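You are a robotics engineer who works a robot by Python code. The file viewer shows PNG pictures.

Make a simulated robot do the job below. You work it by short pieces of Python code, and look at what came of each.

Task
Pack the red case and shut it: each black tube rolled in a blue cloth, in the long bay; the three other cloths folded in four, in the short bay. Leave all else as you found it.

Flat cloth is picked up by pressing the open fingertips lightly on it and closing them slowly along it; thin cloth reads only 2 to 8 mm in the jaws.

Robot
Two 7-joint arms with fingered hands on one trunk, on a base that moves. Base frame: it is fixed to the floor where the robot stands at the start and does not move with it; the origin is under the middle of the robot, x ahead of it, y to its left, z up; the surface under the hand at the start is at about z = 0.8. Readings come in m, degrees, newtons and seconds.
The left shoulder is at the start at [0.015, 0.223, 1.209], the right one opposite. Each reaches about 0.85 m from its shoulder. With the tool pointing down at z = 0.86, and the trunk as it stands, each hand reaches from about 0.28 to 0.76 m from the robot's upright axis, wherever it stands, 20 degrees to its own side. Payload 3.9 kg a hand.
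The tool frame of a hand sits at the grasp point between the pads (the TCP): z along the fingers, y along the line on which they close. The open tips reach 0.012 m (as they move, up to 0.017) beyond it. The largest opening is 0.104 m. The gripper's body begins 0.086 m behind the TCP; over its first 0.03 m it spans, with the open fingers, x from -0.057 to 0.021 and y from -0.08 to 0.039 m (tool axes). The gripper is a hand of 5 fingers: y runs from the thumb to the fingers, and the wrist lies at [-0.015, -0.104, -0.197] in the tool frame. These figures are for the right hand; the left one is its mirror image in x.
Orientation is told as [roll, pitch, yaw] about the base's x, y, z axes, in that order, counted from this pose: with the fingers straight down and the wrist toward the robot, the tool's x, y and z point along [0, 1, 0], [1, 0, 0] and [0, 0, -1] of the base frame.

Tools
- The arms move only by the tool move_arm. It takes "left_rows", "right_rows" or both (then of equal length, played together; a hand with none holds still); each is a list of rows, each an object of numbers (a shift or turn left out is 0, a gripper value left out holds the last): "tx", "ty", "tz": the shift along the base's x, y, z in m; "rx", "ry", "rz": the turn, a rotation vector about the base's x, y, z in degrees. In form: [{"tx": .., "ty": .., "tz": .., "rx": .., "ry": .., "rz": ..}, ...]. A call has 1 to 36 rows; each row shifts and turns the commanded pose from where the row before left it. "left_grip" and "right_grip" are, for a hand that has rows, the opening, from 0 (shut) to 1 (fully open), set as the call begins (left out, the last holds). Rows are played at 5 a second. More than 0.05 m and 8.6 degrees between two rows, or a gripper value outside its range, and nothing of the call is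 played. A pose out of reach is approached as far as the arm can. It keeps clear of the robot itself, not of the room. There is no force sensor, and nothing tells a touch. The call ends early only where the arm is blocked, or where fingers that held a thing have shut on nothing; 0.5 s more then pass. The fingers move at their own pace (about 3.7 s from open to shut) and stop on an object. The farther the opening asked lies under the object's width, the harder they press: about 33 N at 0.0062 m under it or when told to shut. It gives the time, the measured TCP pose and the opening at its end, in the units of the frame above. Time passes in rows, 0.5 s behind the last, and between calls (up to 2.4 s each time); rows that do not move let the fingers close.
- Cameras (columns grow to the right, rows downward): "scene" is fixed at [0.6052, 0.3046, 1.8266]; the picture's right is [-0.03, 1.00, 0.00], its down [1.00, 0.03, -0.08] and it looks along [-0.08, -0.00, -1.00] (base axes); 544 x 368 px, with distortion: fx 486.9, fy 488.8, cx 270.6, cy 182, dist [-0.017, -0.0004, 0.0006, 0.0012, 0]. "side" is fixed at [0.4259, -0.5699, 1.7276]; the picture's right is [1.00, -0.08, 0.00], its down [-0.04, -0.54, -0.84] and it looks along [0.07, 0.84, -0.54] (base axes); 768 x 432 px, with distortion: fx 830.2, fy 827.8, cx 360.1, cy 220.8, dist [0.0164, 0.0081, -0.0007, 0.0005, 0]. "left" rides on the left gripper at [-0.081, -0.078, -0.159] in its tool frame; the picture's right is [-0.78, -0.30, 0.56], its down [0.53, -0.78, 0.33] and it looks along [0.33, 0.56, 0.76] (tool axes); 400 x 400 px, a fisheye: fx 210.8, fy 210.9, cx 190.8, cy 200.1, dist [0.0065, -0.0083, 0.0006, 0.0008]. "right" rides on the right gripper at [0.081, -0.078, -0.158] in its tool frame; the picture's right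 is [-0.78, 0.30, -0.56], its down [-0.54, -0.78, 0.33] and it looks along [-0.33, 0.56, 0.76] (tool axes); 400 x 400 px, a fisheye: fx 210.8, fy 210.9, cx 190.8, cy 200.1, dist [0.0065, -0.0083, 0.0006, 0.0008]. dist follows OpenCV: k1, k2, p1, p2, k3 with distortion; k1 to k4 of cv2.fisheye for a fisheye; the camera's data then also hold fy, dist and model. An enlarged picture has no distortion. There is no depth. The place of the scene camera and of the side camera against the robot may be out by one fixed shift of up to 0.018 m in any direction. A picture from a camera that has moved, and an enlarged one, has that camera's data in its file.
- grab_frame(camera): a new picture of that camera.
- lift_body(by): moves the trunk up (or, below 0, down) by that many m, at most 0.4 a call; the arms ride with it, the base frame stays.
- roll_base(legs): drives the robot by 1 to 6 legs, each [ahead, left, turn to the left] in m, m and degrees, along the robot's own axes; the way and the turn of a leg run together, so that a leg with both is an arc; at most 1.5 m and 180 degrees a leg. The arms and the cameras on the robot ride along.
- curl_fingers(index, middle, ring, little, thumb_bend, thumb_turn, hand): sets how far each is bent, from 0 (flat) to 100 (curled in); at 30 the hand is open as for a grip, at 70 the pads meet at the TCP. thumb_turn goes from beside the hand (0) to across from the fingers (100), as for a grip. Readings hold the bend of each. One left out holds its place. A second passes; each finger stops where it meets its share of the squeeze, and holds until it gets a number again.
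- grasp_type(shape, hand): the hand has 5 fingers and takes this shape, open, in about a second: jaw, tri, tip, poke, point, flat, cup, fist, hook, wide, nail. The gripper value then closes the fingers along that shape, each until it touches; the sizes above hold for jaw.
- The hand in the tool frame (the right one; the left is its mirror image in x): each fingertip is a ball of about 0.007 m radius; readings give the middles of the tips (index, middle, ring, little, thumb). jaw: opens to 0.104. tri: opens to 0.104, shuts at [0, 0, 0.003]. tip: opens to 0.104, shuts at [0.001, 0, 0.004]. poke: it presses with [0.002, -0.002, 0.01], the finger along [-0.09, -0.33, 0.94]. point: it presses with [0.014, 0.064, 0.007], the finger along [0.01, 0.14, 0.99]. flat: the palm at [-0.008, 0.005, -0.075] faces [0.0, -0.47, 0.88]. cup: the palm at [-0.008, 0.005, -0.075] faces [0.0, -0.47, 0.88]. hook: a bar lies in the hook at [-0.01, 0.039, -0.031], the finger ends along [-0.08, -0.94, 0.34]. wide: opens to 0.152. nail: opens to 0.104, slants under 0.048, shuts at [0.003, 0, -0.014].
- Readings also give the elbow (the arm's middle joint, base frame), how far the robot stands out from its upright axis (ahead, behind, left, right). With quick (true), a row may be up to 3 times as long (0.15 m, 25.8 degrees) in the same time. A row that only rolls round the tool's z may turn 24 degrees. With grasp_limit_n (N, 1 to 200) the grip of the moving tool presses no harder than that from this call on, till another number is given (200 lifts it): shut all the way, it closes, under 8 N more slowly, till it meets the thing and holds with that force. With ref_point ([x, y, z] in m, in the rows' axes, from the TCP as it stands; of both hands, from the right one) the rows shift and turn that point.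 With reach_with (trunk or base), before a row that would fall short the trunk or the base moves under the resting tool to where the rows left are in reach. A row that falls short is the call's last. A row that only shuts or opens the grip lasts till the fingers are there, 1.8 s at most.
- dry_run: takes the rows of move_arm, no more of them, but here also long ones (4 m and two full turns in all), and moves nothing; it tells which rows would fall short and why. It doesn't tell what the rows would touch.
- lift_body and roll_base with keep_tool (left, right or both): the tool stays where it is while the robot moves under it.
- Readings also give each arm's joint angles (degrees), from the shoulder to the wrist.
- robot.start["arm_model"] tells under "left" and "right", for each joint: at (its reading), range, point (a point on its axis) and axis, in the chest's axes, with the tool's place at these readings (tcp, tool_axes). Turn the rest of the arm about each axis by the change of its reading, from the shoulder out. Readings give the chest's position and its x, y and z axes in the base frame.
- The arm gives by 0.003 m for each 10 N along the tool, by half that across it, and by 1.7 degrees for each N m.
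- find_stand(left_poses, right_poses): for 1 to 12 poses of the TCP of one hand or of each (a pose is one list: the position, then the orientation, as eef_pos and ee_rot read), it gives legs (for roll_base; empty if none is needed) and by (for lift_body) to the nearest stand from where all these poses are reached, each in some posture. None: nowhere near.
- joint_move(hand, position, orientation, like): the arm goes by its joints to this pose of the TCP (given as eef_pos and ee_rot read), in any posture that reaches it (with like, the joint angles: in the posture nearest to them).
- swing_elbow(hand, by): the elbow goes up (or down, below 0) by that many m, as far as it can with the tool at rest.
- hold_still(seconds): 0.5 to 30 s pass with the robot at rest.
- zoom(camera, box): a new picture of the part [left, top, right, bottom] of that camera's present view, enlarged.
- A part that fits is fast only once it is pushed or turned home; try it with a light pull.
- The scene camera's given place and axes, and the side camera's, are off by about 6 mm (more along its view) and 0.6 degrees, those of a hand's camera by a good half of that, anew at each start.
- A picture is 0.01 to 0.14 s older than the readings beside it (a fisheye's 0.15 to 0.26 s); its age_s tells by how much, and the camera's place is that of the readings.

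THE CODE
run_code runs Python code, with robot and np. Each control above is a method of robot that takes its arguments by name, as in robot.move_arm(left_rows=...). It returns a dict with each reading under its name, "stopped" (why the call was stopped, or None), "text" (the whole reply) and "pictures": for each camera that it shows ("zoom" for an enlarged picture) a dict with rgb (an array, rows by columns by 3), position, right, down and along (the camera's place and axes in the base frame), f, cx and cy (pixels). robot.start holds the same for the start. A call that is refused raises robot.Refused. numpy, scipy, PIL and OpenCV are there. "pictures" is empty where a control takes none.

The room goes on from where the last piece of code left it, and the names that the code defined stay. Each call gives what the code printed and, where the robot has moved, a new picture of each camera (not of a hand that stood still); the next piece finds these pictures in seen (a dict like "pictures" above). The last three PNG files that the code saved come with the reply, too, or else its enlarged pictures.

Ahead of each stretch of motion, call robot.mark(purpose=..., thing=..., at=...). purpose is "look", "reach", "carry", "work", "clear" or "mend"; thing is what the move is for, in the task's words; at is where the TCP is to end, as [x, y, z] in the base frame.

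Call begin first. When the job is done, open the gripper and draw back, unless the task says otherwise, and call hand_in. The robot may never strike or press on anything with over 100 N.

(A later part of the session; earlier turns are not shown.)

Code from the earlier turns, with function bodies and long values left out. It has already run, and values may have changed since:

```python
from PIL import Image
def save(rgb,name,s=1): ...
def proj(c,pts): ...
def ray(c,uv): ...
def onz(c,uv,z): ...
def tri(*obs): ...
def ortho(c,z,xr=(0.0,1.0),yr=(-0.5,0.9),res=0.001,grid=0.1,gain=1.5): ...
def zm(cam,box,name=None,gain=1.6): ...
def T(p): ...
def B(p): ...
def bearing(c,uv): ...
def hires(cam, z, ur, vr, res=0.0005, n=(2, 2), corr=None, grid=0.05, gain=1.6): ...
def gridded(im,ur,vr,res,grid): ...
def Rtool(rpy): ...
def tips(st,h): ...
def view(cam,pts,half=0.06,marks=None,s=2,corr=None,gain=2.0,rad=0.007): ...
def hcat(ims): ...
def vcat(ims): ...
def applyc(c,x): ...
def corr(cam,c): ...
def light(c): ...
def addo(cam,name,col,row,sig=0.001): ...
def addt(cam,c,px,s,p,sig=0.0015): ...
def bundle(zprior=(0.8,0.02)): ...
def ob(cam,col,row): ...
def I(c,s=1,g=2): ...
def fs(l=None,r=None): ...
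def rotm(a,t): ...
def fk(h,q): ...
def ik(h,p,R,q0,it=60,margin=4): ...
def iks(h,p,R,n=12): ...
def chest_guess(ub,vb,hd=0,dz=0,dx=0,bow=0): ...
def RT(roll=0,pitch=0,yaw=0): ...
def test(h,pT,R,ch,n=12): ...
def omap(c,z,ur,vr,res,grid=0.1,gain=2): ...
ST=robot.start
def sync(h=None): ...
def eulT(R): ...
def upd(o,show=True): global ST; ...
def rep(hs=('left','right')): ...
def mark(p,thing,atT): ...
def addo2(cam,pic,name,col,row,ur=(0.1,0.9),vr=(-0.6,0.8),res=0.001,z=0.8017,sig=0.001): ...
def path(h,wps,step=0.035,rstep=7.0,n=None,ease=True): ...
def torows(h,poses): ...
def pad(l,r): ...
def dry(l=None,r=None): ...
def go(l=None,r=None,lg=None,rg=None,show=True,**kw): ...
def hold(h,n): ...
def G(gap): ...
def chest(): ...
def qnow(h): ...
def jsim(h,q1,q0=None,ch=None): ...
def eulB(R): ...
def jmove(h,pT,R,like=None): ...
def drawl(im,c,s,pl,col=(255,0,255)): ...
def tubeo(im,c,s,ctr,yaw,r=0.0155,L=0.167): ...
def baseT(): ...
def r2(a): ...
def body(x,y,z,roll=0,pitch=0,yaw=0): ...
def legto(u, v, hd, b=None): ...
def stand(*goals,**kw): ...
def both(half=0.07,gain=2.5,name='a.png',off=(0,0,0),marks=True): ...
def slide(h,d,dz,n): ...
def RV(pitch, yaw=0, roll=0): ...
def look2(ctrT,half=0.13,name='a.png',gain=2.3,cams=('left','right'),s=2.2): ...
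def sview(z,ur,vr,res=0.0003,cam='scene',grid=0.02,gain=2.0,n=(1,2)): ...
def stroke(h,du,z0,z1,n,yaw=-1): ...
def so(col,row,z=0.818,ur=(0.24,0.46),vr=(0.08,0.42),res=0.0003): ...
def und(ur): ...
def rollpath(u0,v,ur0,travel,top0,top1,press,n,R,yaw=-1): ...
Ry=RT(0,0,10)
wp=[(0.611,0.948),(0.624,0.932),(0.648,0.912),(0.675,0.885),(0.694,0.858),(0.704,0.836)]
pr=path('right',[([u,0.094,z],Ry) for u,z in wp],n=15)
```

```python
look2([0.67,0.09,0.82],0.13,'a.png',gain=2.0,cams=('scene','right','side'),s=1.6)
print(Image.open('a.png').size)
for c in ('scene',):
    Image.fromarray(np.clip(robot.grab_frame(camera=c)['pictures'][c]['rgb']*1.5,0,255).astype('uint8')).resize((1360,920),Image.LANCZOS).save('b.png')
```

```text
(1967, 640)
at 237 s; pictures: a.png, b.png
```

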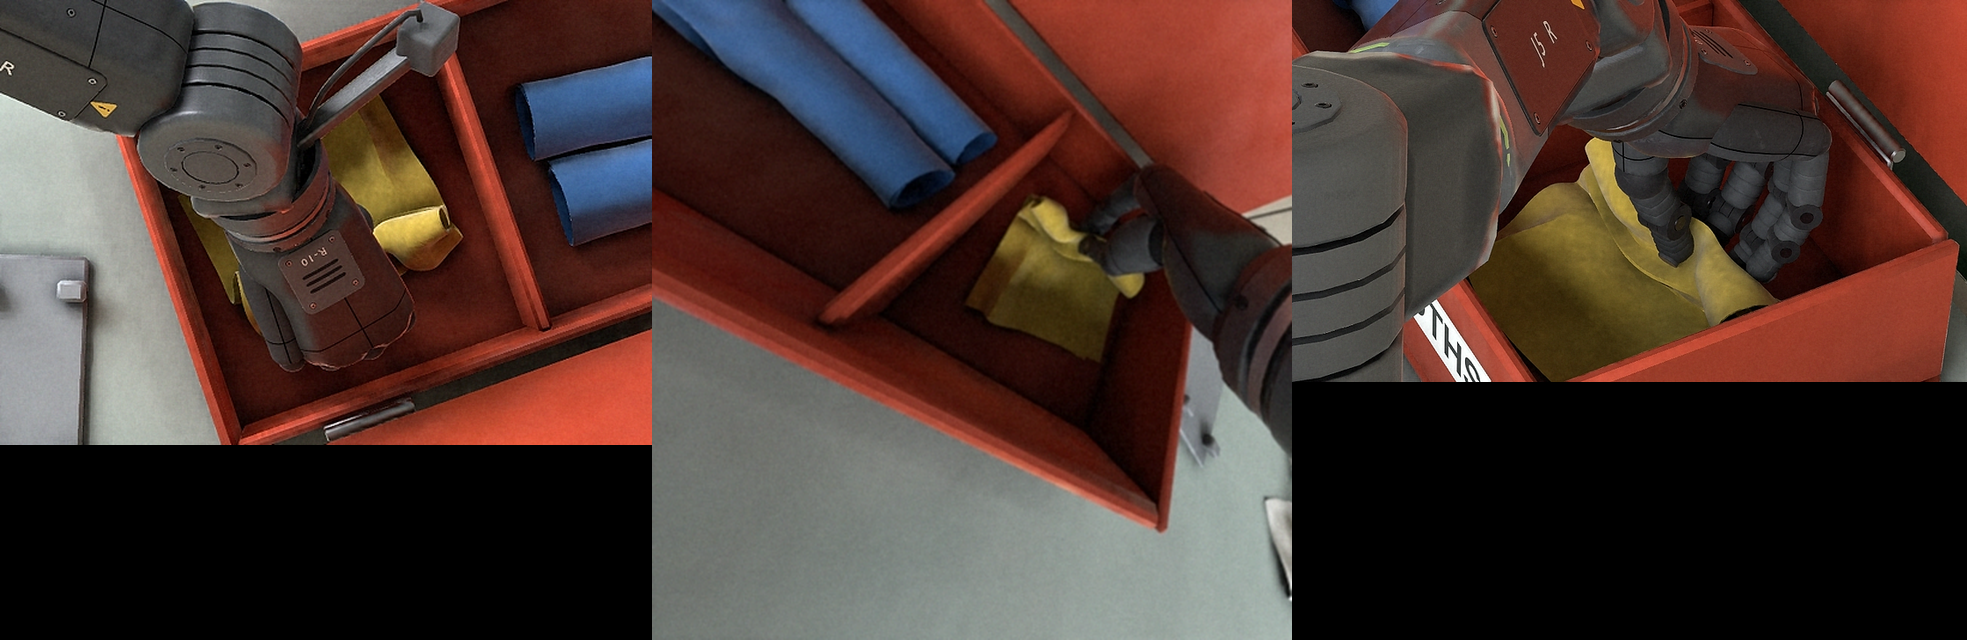

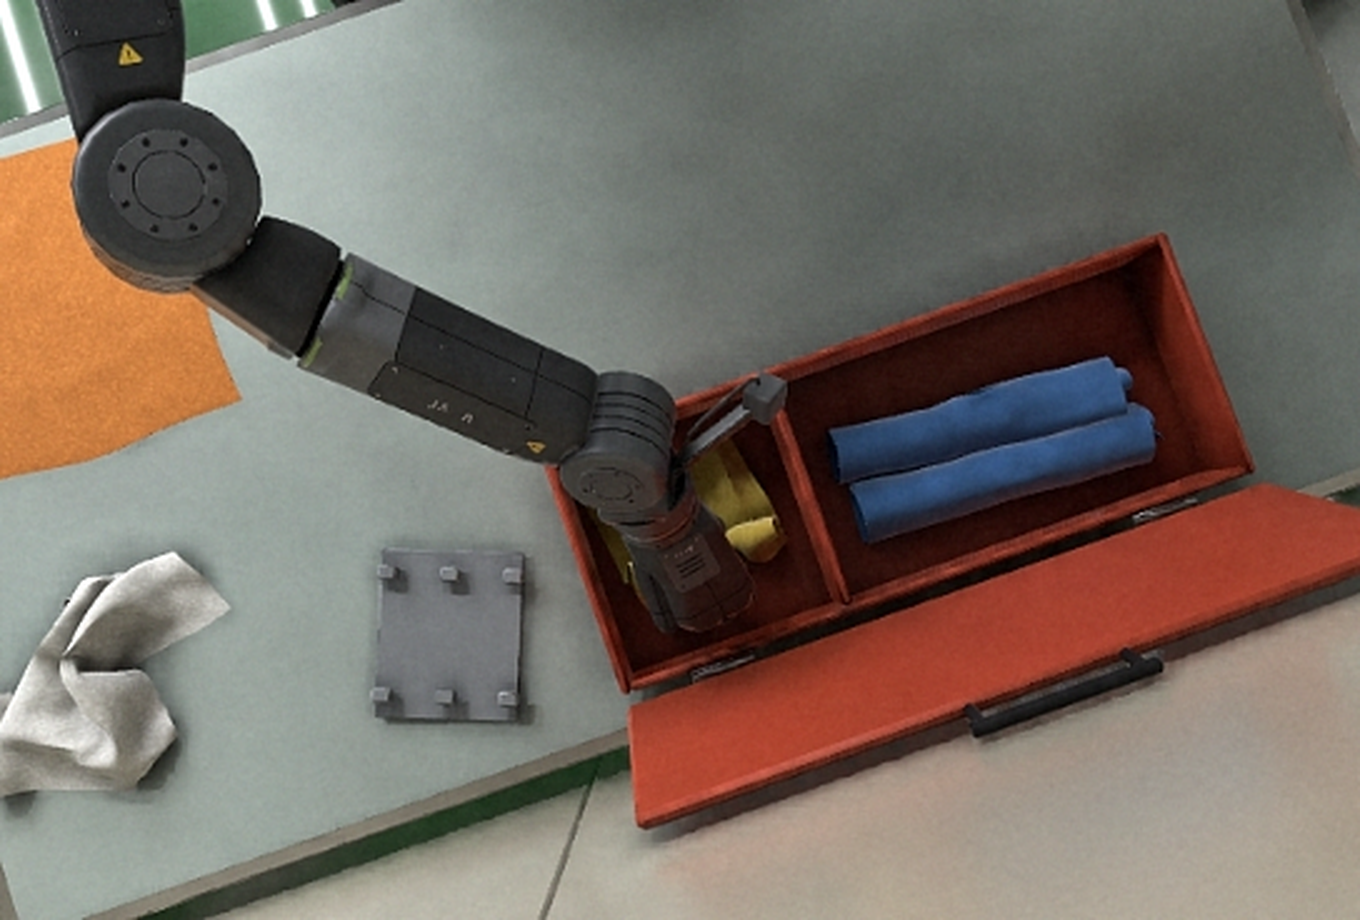

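```python
r=path('right',[([0.714,0.095,0.835],RV(-11,8)),([0.723,0.096,0.828],RV(-20,6))],n=4)
if dry(None,r):
    mark('carry','yellow cloth',[0.723,0.096,0.828])
    go(None,r)
look2([0.69,0.09,0.82],0.11,'a.png',gain=2.0,cams=('scene','right','side'),s=1.6)
```

```text
DRY 4 rows: every row is in reach
   right errT [-0.0009 -0.001   0.001 ] ang 0.4
t 238.0 stopped None | baseT [-0.0146  0.0976] 21.0 chest z 1.2085
  right T [0.7221 0.095  0.829 ] [ -1.9 -20.2   6.3] gap 0.0 q [76.1, 30.3, -108.6, 63.6, 17.9, -44.4, 97.7] elbowT [ 0.39 -0.14  1.13]
at 238 s; pictures: scene, right, side, a.png
```

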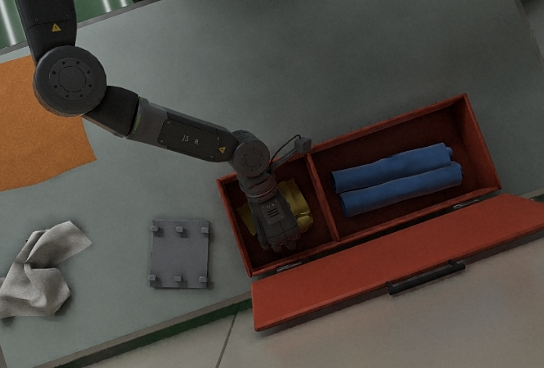

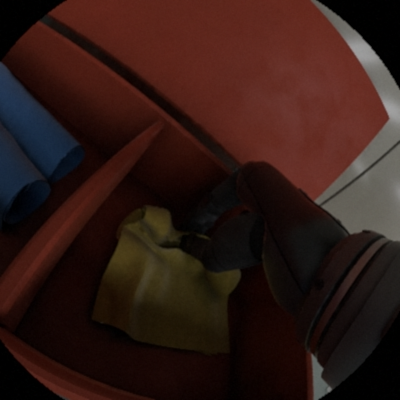

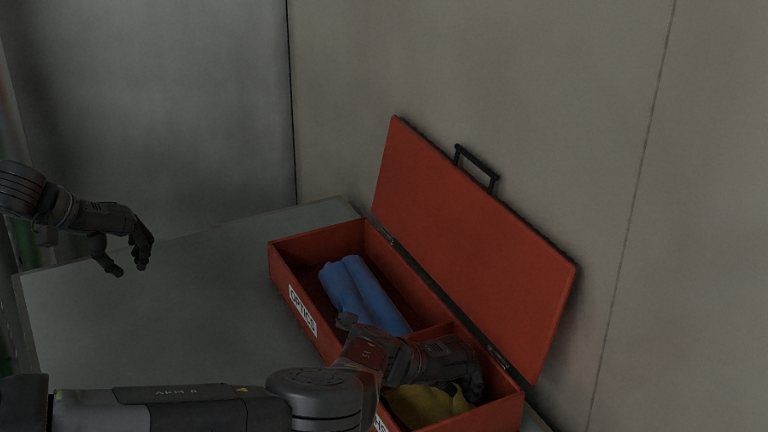

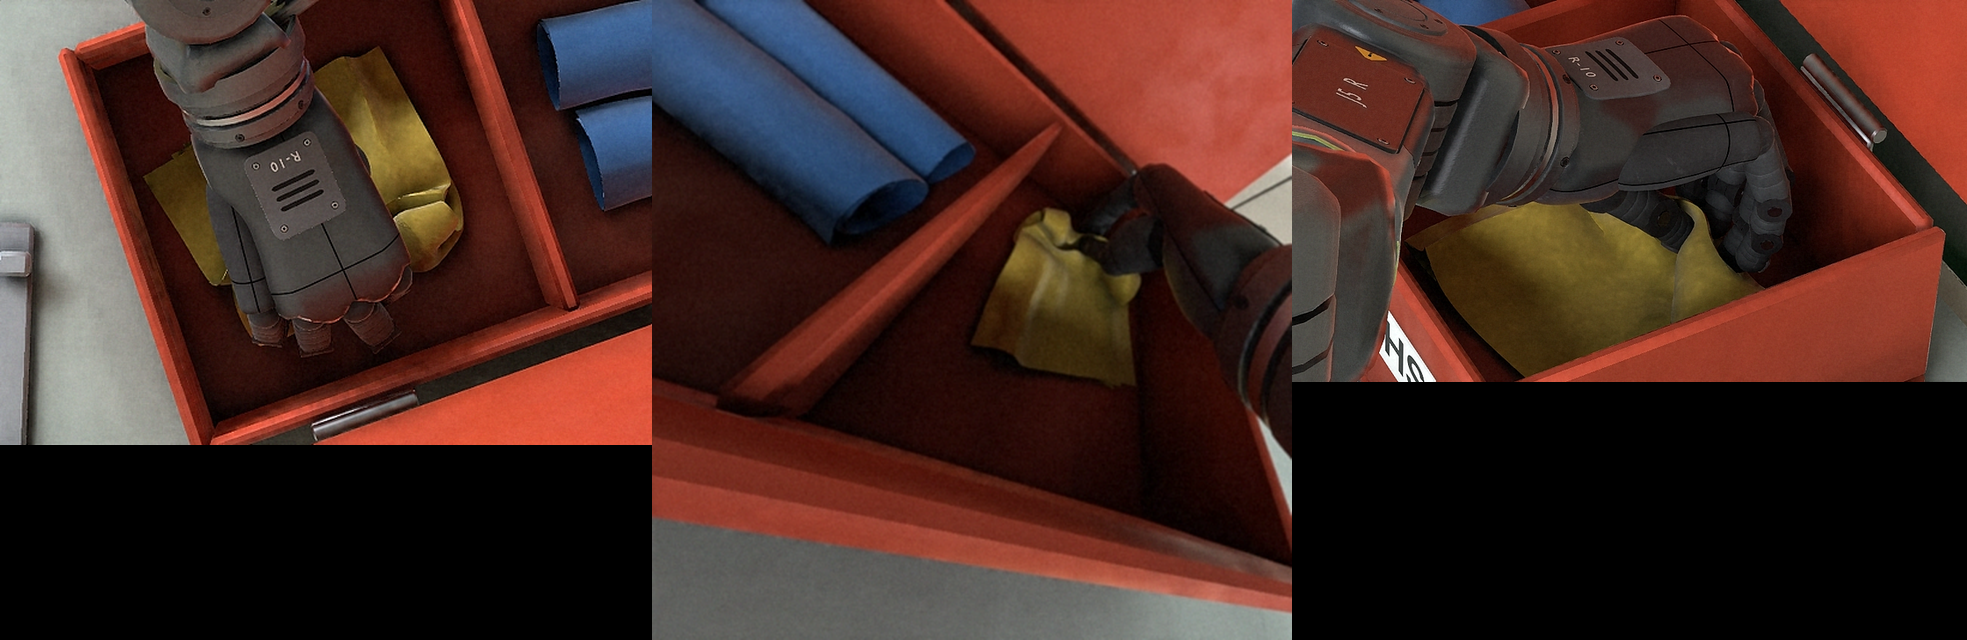

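```python
r=hold('right',4)+path('right',[([0.722,0.096,0.85],RV(-18,6)),([0.705,0.092,0.90],RV(-12,7)),([0.655,0.06,0.965],RV(-6,9)),([0.57,-0.02,0.99],RV(-4,12))],n=10)
if dry(None,r):
    mark('clear','yellow cloth',[0.57,-0.02,0.99])
    go(None,r,rg=G(0.024))
look2([0.68,0.09,0.82],0.11,'a.png',gain=2.0,cams=('scene','right','side'),s=1.6)
sview(0.815,(0.57,0.78),(-0.01,0.2),res=0.00025,n=(1,1)).save('b.png')
```

```text
DRY 14 rows: every row is in reach
   right errT [-0.0009 -0.0011 -0.0001] ang 0.3
t 242.2 stopped None | baseT [-0.0147  0.0977] 21.0 chest z 1.2106
  right T [ 0.5691 -0.0211  0.9899] [-0.6 -3.9 12.2] gap 0.0231 q [102.7, 66.4, -109.9, 113.1, 52.2, -60.0, 68.5] elbowT [ 0.32 -0.32  1.23]
at 242 s; pictures: scene, right, side, a.png, b.png
```

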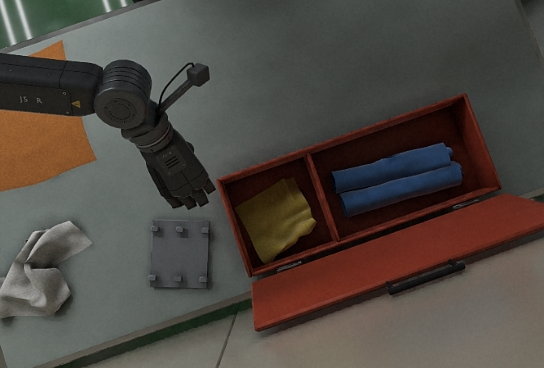

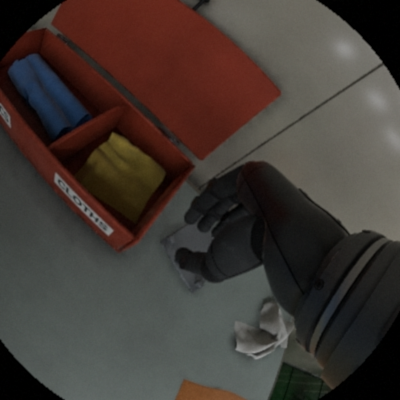

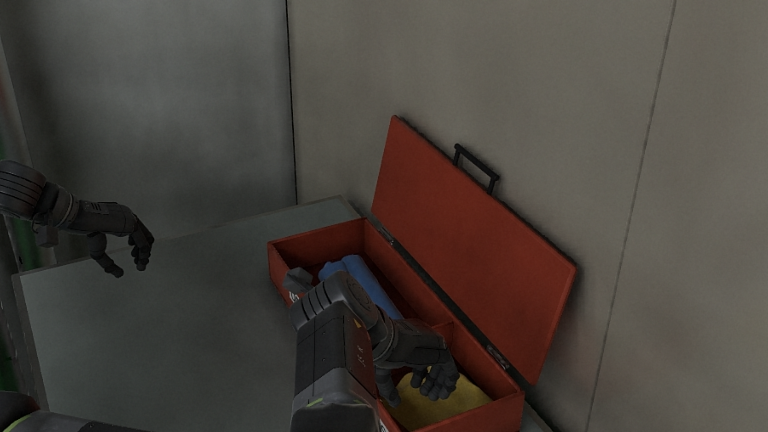

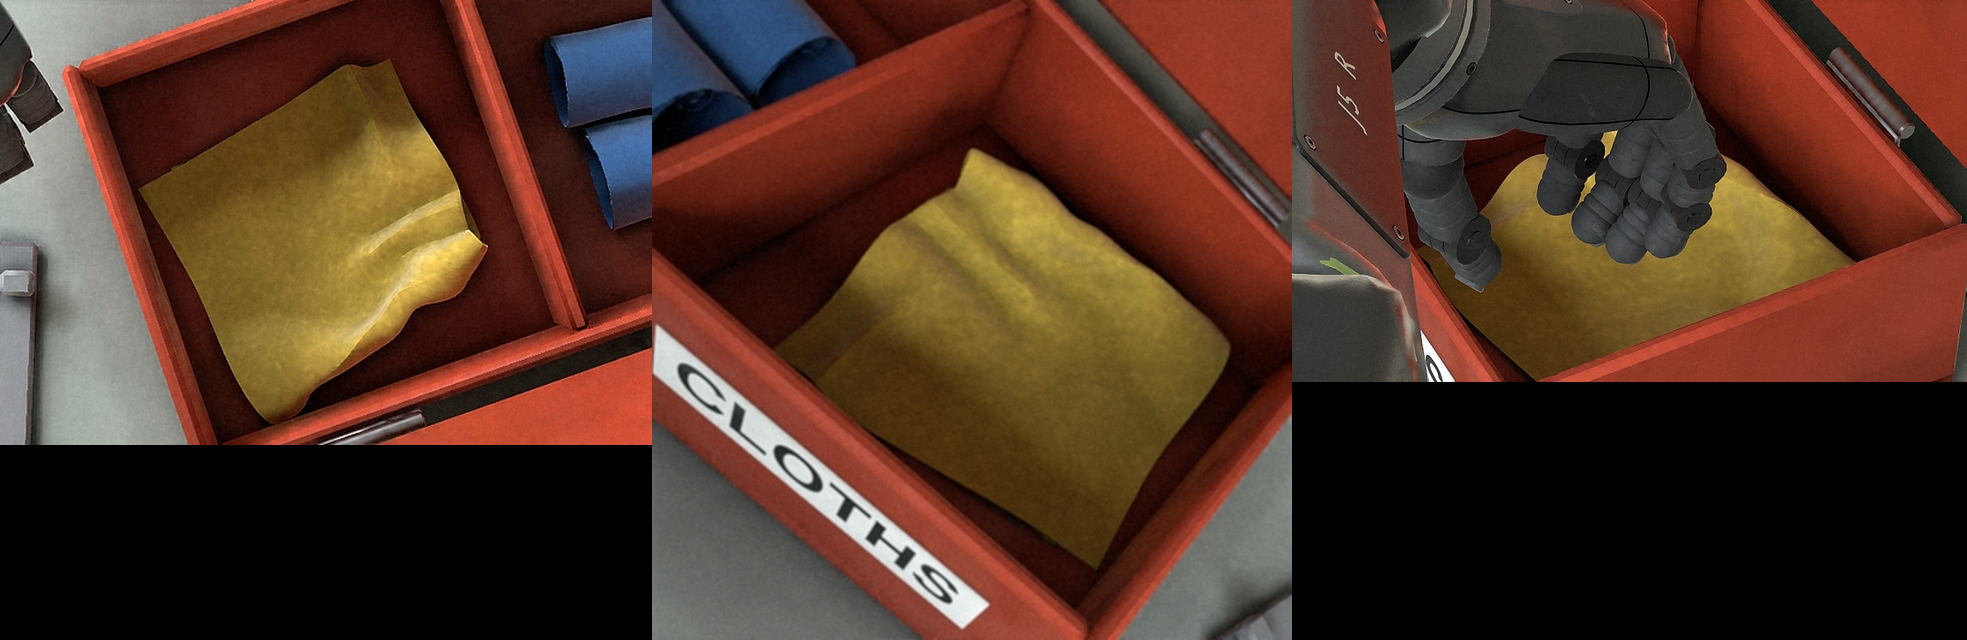

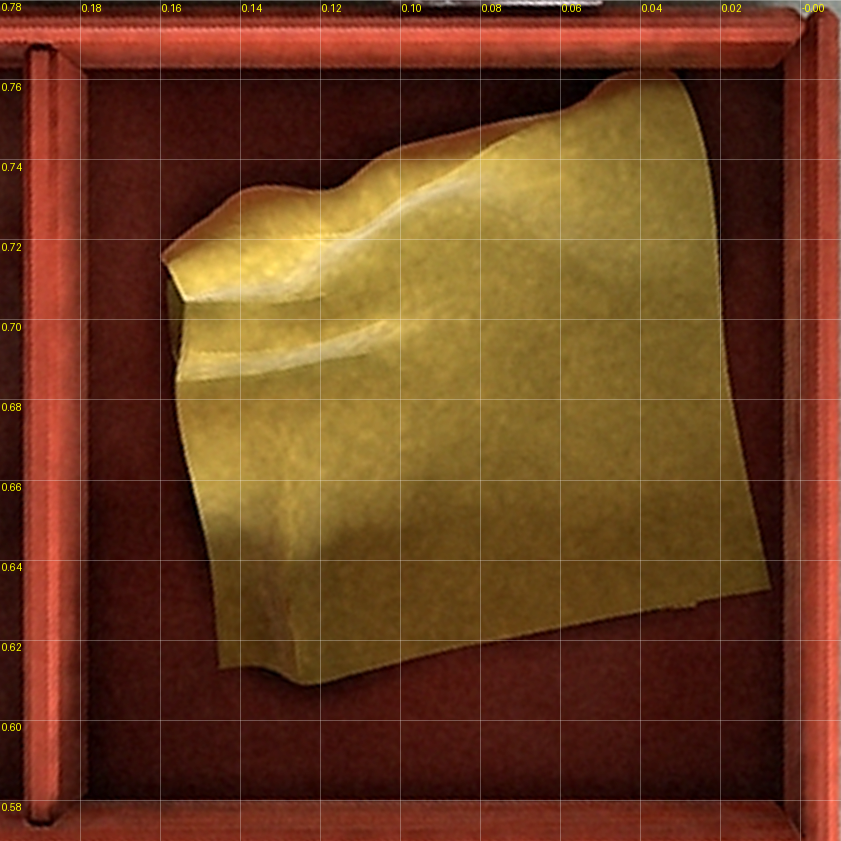

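```python
rep()
print(robot.start['arm_model']['right'].keys() if isinstance(robot.start['arm_model']['right'],dict) else '')
view('right',B([0.69,0.1,0.82]),0.09,None,s=2.2,corr=corr,gain=2.4)[0].save('a.png')
sview(0.805,(0.48,0.80),(-0.60,-0.24),res=0.0004,n=(1,1),gain=1.3).save('b.png')
```

```text
t 242.2 stopped None | baseT [-0.0147  0.0977] 21.0 chest z 1.2106
  left T [0.3238 0.4653 0.9389] [ 3.5 -9.4  0.5] gap 0.0211 q [77.9, 67.3, -94.3, 125.8, 35.7, -50.1, 56.8] elbowT [-0.06  0.64  1.18]
  right T [ 0.5691 -0.0211  0.9899] [-0.6 -3.9 12.2] gap 0.0231 q [102.7, 66.4, -109.9, 113.1, 52.2, -60.0, 68.5] elbowT [ 0.32 -0.32  1.23]
dict_keys(['at', 'range', 'point', 'axis', 'slides', 'tcp', 'tool_axes'])
at 242 s; pictures: a.png, b.png
```

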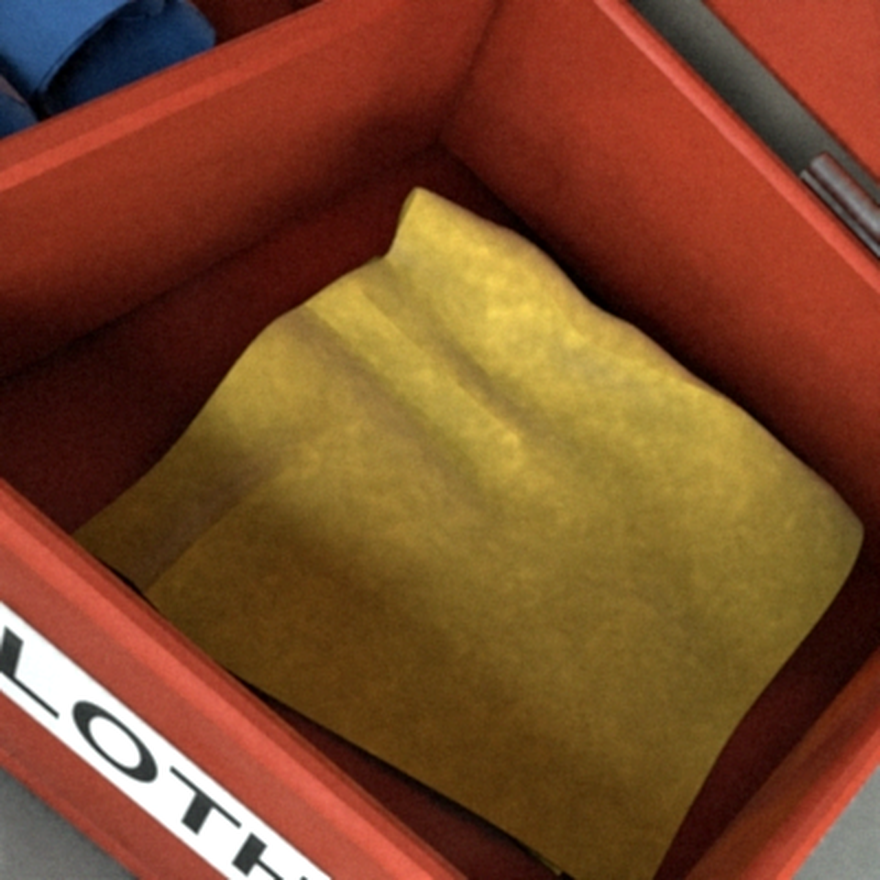

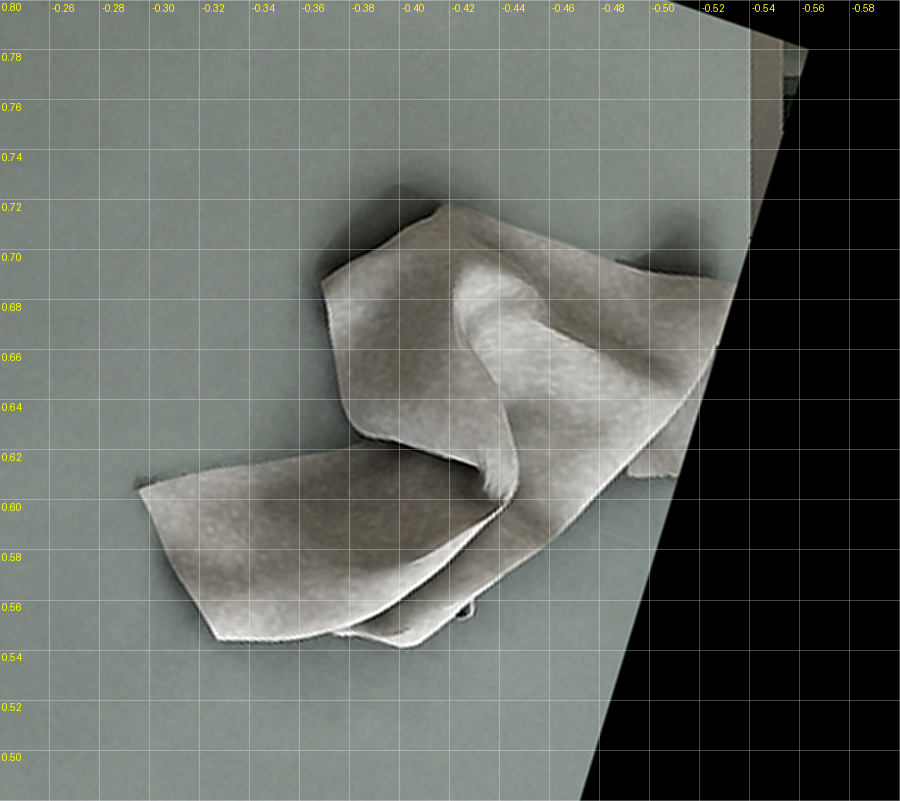

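```python
for vb in (-0.34,-0.366):
    ch=chest_guess(-0.22,vb,0)
    print(vb,'L',test('left',[0.304,-0.251,0.811],RV(0,-6),ch)[:2])
    print(vb,'R',test('right',[0.3015,-0.481,0.811],RV(0,4),ch)[:2])
    print(vb,'L',test('left',[0.232,-0.251,0.827],RV(-36,-6),ch)[:2])
    print(vb,'R',test('right',[0.232,-0.481,0.827],RV(-36,4),ch)[:2])
c=robot.start['pictures']['right'];print(T(np.array(c['position'])))
Image.fromarray(np.clip(np.asarray(c['rgb'])*2.0,0,255).astype('uint8')).resize((1000,1000),Image.LANCZOS).save('a.png')
```

```text
-0.34 L [([40, 24, -54, 93, 18, -72, 46], [-0.0, -0.0, 0.98]), ([65, 31, -90, 93, -149, 61, -109], [0.06, 0.03, 1.08])]
-0.34 R [([82, 35, -114, 96, -145, 51, -94], [0.07, -0.74, 1.15]), ([30, 22, -38, 96, 14, -74, 35], [-0.04, -0.68, 0.95])]
-0.34 L [([-1, 17, -36, 113, -41, -45, 52], [-0.2, -0.04, 0.89]), ([-15, -19, -6, 113, -7, -25, -17], [-0.27, -0.23, 0.91])]
-0.34 R [([-14, -10, -5, 115, -6, -27, -7], [-0.27, -0.51, 0.89]), ([-9, 14, -23, 115, -32, -37, 40], [-0.24, -0.64, 0.89])]
-0.366 L [([38, 27, -52, 94, 20, -71, 44], [-0.01, -0.01, 0.98]), ([31, 20, -39, 94, 14, -74, 33], [-0.03, -0.05, 0.95])]
-0.366 R [([82, 31, -114, 95, -145, 53, -92], [0.08, -0.74, 1.15]), ([63, 34, -88, 95, 30, -62, 71], [0.05, -0.76, 1.08])]
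-0.366 L [([-5, 16, -29, 114, -36, -40, 45], [-0.22, -0.06, 0.89]), ([7, 30, -47, 114, -40, -52, 66], [-0.16, 0.01, 0.92])]
-0.366 R [([-15, -19, -3, 114, -2, -26, -20], [-0.27, -0.48, 0.91]), ([-14, -10, -9, 114, -16, -27, 1], [-0.27, -0.53, 0.89])]
[ 0.3772 -0.0078  1.308 ]
at 242 s; pictures: a.png
```

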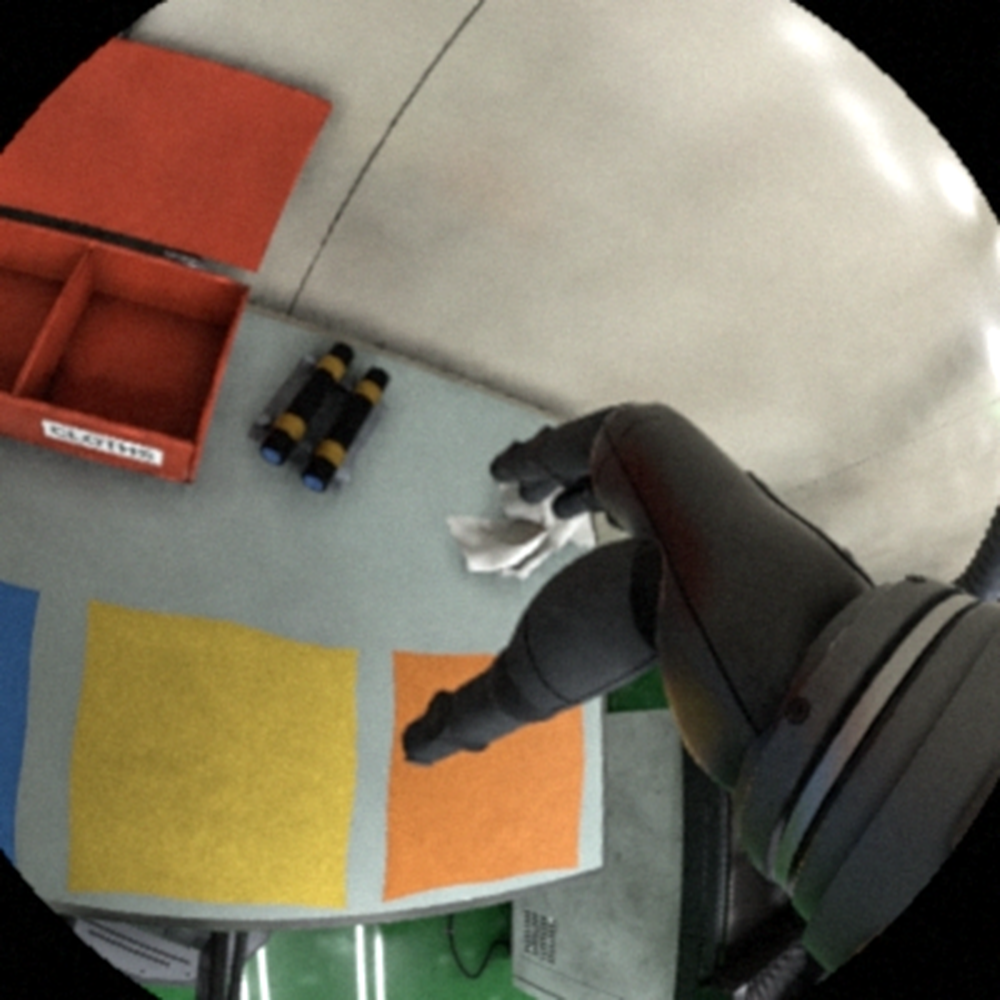

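```python
mark('reach','orange cloth',[0.30,-0.48,0.99])
stand((-0.22,-0.345,0))
hcat([Image.fromarray(np.clip(np.asarray(robot.grab_frame(camera=c)['pictures'][c]['rgb'])*2.0,0,255).astype('uint8')).resize((900,900),Image.LANCZOS) for c in ('left','right')]).save('a.png')
```

```text
t 245.6 stopped None | baseT [-0.2214 -0.348 ] 0.8 chest z 1.2106
  left T [ 0.2214 -0.118   0.9394] [  3.6  -9.4 -19.6] gap 0.0211 q [77.9, 67.3, -94.3, 125.8, 35.7, -50.1, 56.8] elbowT [-0.08  0.17  1.18]
  right T [ 0.2849 -0.6591  0.99  ] [-0.6 -3.9 -7.9] gap 0.0231 q [102.7, 66.4, -109.9, 113.1, 52.2, -60.0, 68.4] elbowT [-0.05 -0.86  1.23]
at 246 s; pictures: scene, right, left, side, a.png
```

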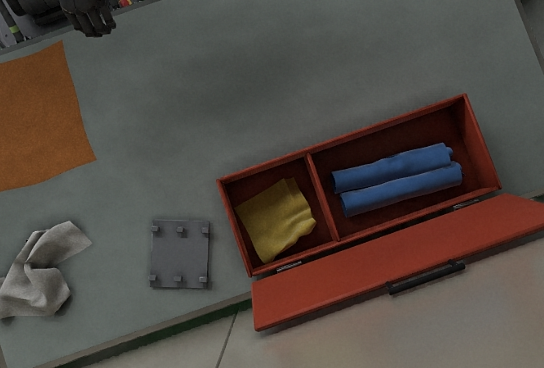

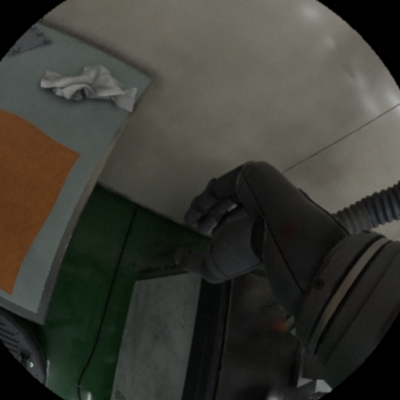

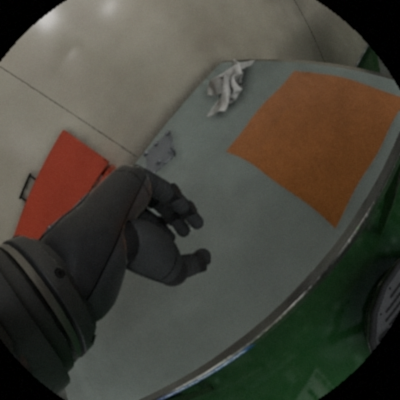

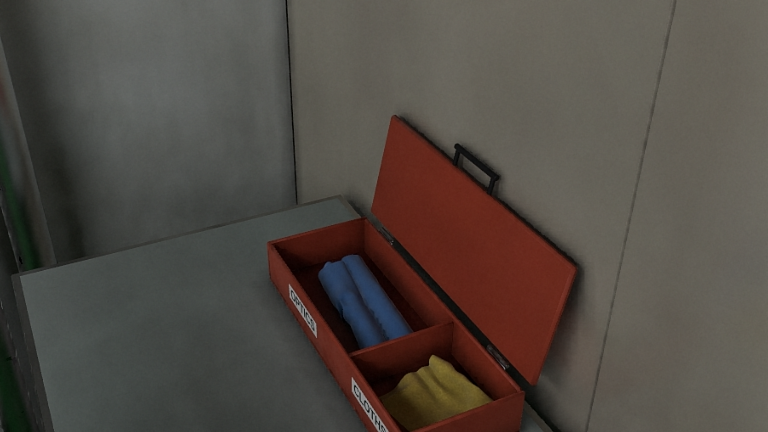

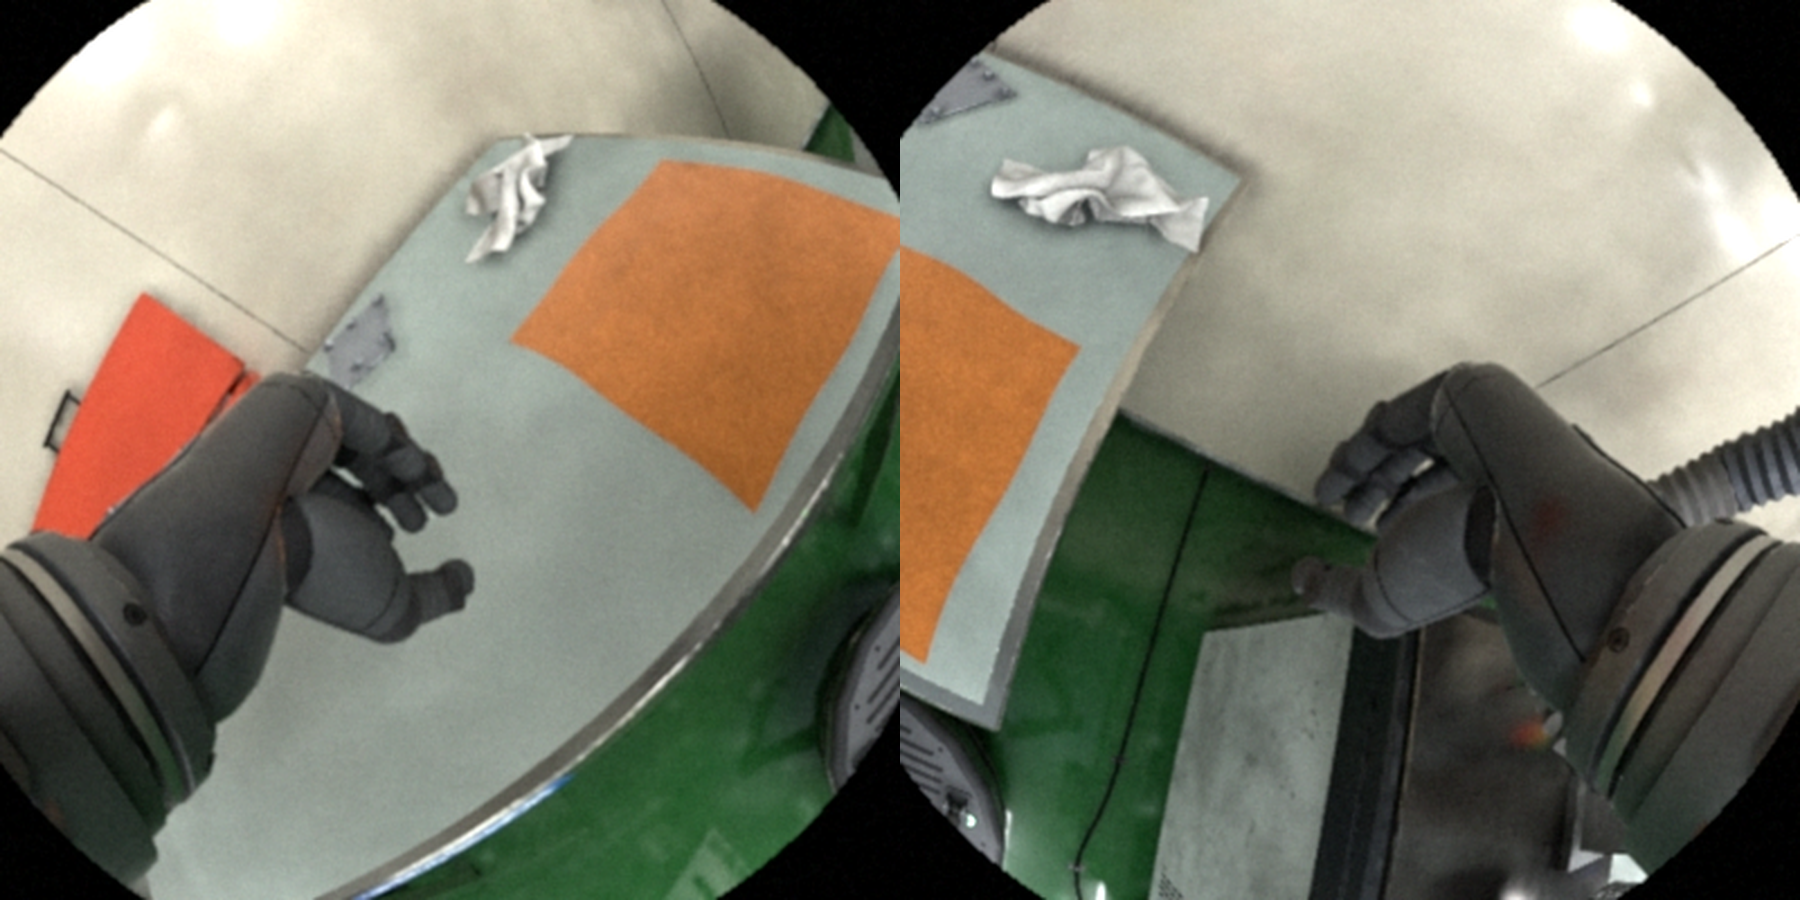

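```python
a=sview(0.802,(0.13,0.48),(-0.55,-0.2),res=0.0005,cam='left',n=(2,2),gain=1.8)
b=sview(0.802,(0.13,0.48),(-0.55,-0.2),res=0.0005,cam='right',n=(2,2),gain=1.8)
hcat([a,b]).save('a.png')
WL,cWL=view('left',B([0.62,-0.43,0.815]),0.15,None,s=2.4,corr=corr,gain=1.9)
WR,cWR=view('right',B([0.62,-0.43,0.815]),0.16,None,s=2.4,corr=corr,gain=1.9)
hcat([WL,WR]).save('b.png');print(WL.size,WR.size)
```

```text
(960, 960) (960, 960)
at 246 s; pictures: a.png, b.png
```

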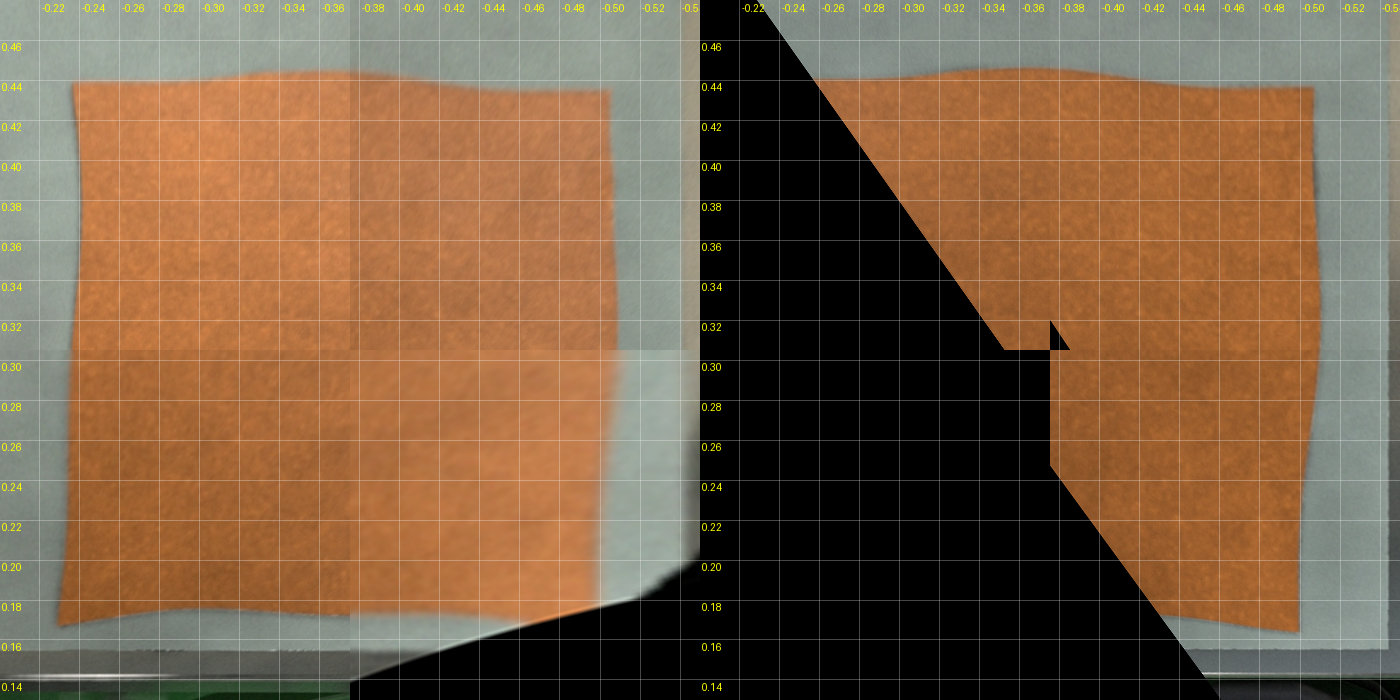

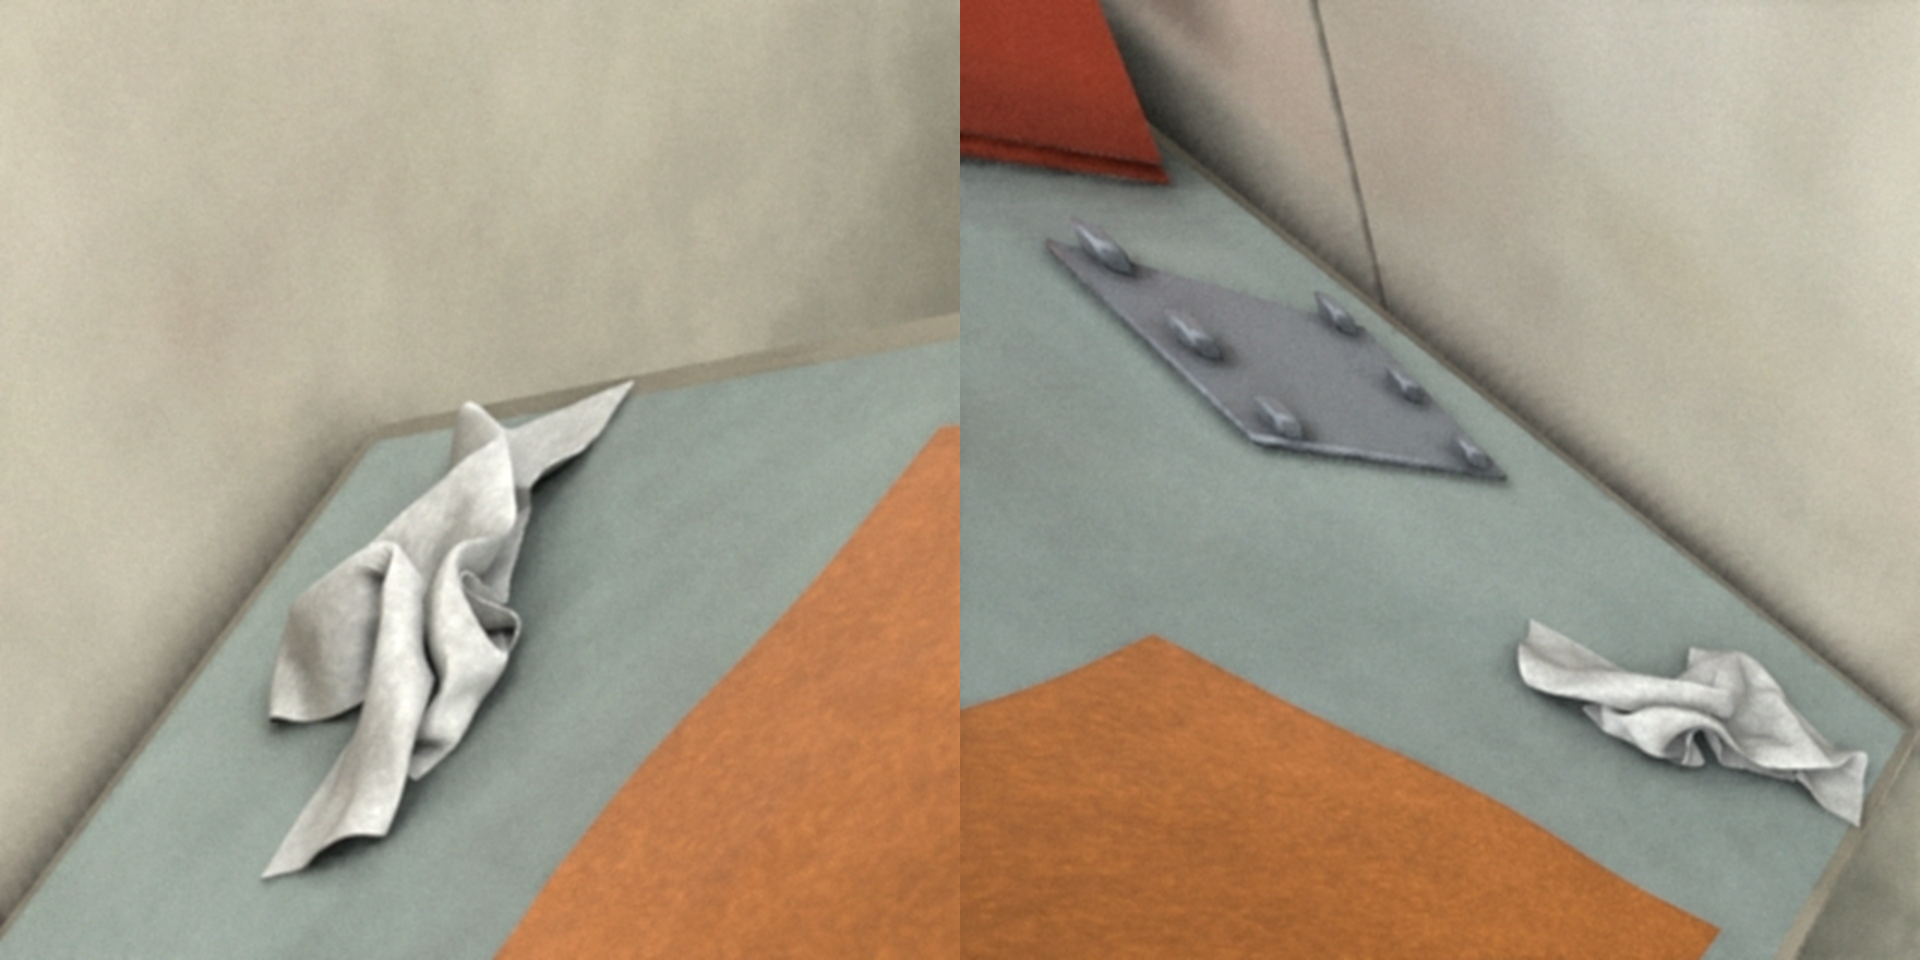

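```python
PL=np.array([0.305,-0.256]);PR=np.array([0.302,-0.490])
RL=RV(0,-6);RR=RV(0,4)
l=path('left',[([0.285,-0.225,0.875],RV(-2,-9)),([*PL,0.83],RL),([*PL,0.8135],RL)],n=11)
r=path('right',[([0.298,-0.525,0.885],RV(-1,2)),([*PR,0.83],RR),([*PR,0.8135],RR)],n=11)
if dry(l,r):
    mark('reach','orange cloth',[*PR,0.811])
    go(l,r,lg=G(0.042),rg=G(0.042))
for h in ('left','right'): print(h,T(tips(ST,h)))
both(0.06)
```

```text
DRY 11 rows: every row is in reach
   left errT [ 0.0004 -0.0002 -0.0004] ang 0.2
   right errT [ 0.0017  0.001  -0.0001] ang 0.1
t 248.9 stopped None | baseT [-0.2215 -0.3481] 0.8 chest z 1.2113
  left T [ 0.3054 -0.2562  0.8131] [-0.1  0.1 -6.2] gap 0.0408 q [67.8, 29.2, -93.9, 90.8, 32.7, -59.3, 72.4] elbowT [0.06 0.02 1.09]
  right T [ 0.3037 -0.489   0.8134] [0.  0.  3.9] gap 0.0405 q [79.9, 36.8, -111.4, 95.6, 35.0, -51.6, 84.2] elbowT [ 0.07 -0.74  1.15]
left [[ 0.332  -0.2653  0.8096]
 [ 0.3344 -0.2478  0.8094]
 [ 0.3364 -0.2314  0.8132]
 [ 0.3409 -0.2168  0.8249]
 [ 0.276  -0.253   0.8109]]
right [[ 0.3311 -0.4812  0.8094]
 [ 0.3326 -0.4981  0.8091]
 [ 0.3342 -0.5145  0.813 ]
 [ 0.3369 -0.5298  0.8264]
 [ 0.2749 -0.4909  0.8104]]
at 249 s; pictures: scene, right, left, side, a.png
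```

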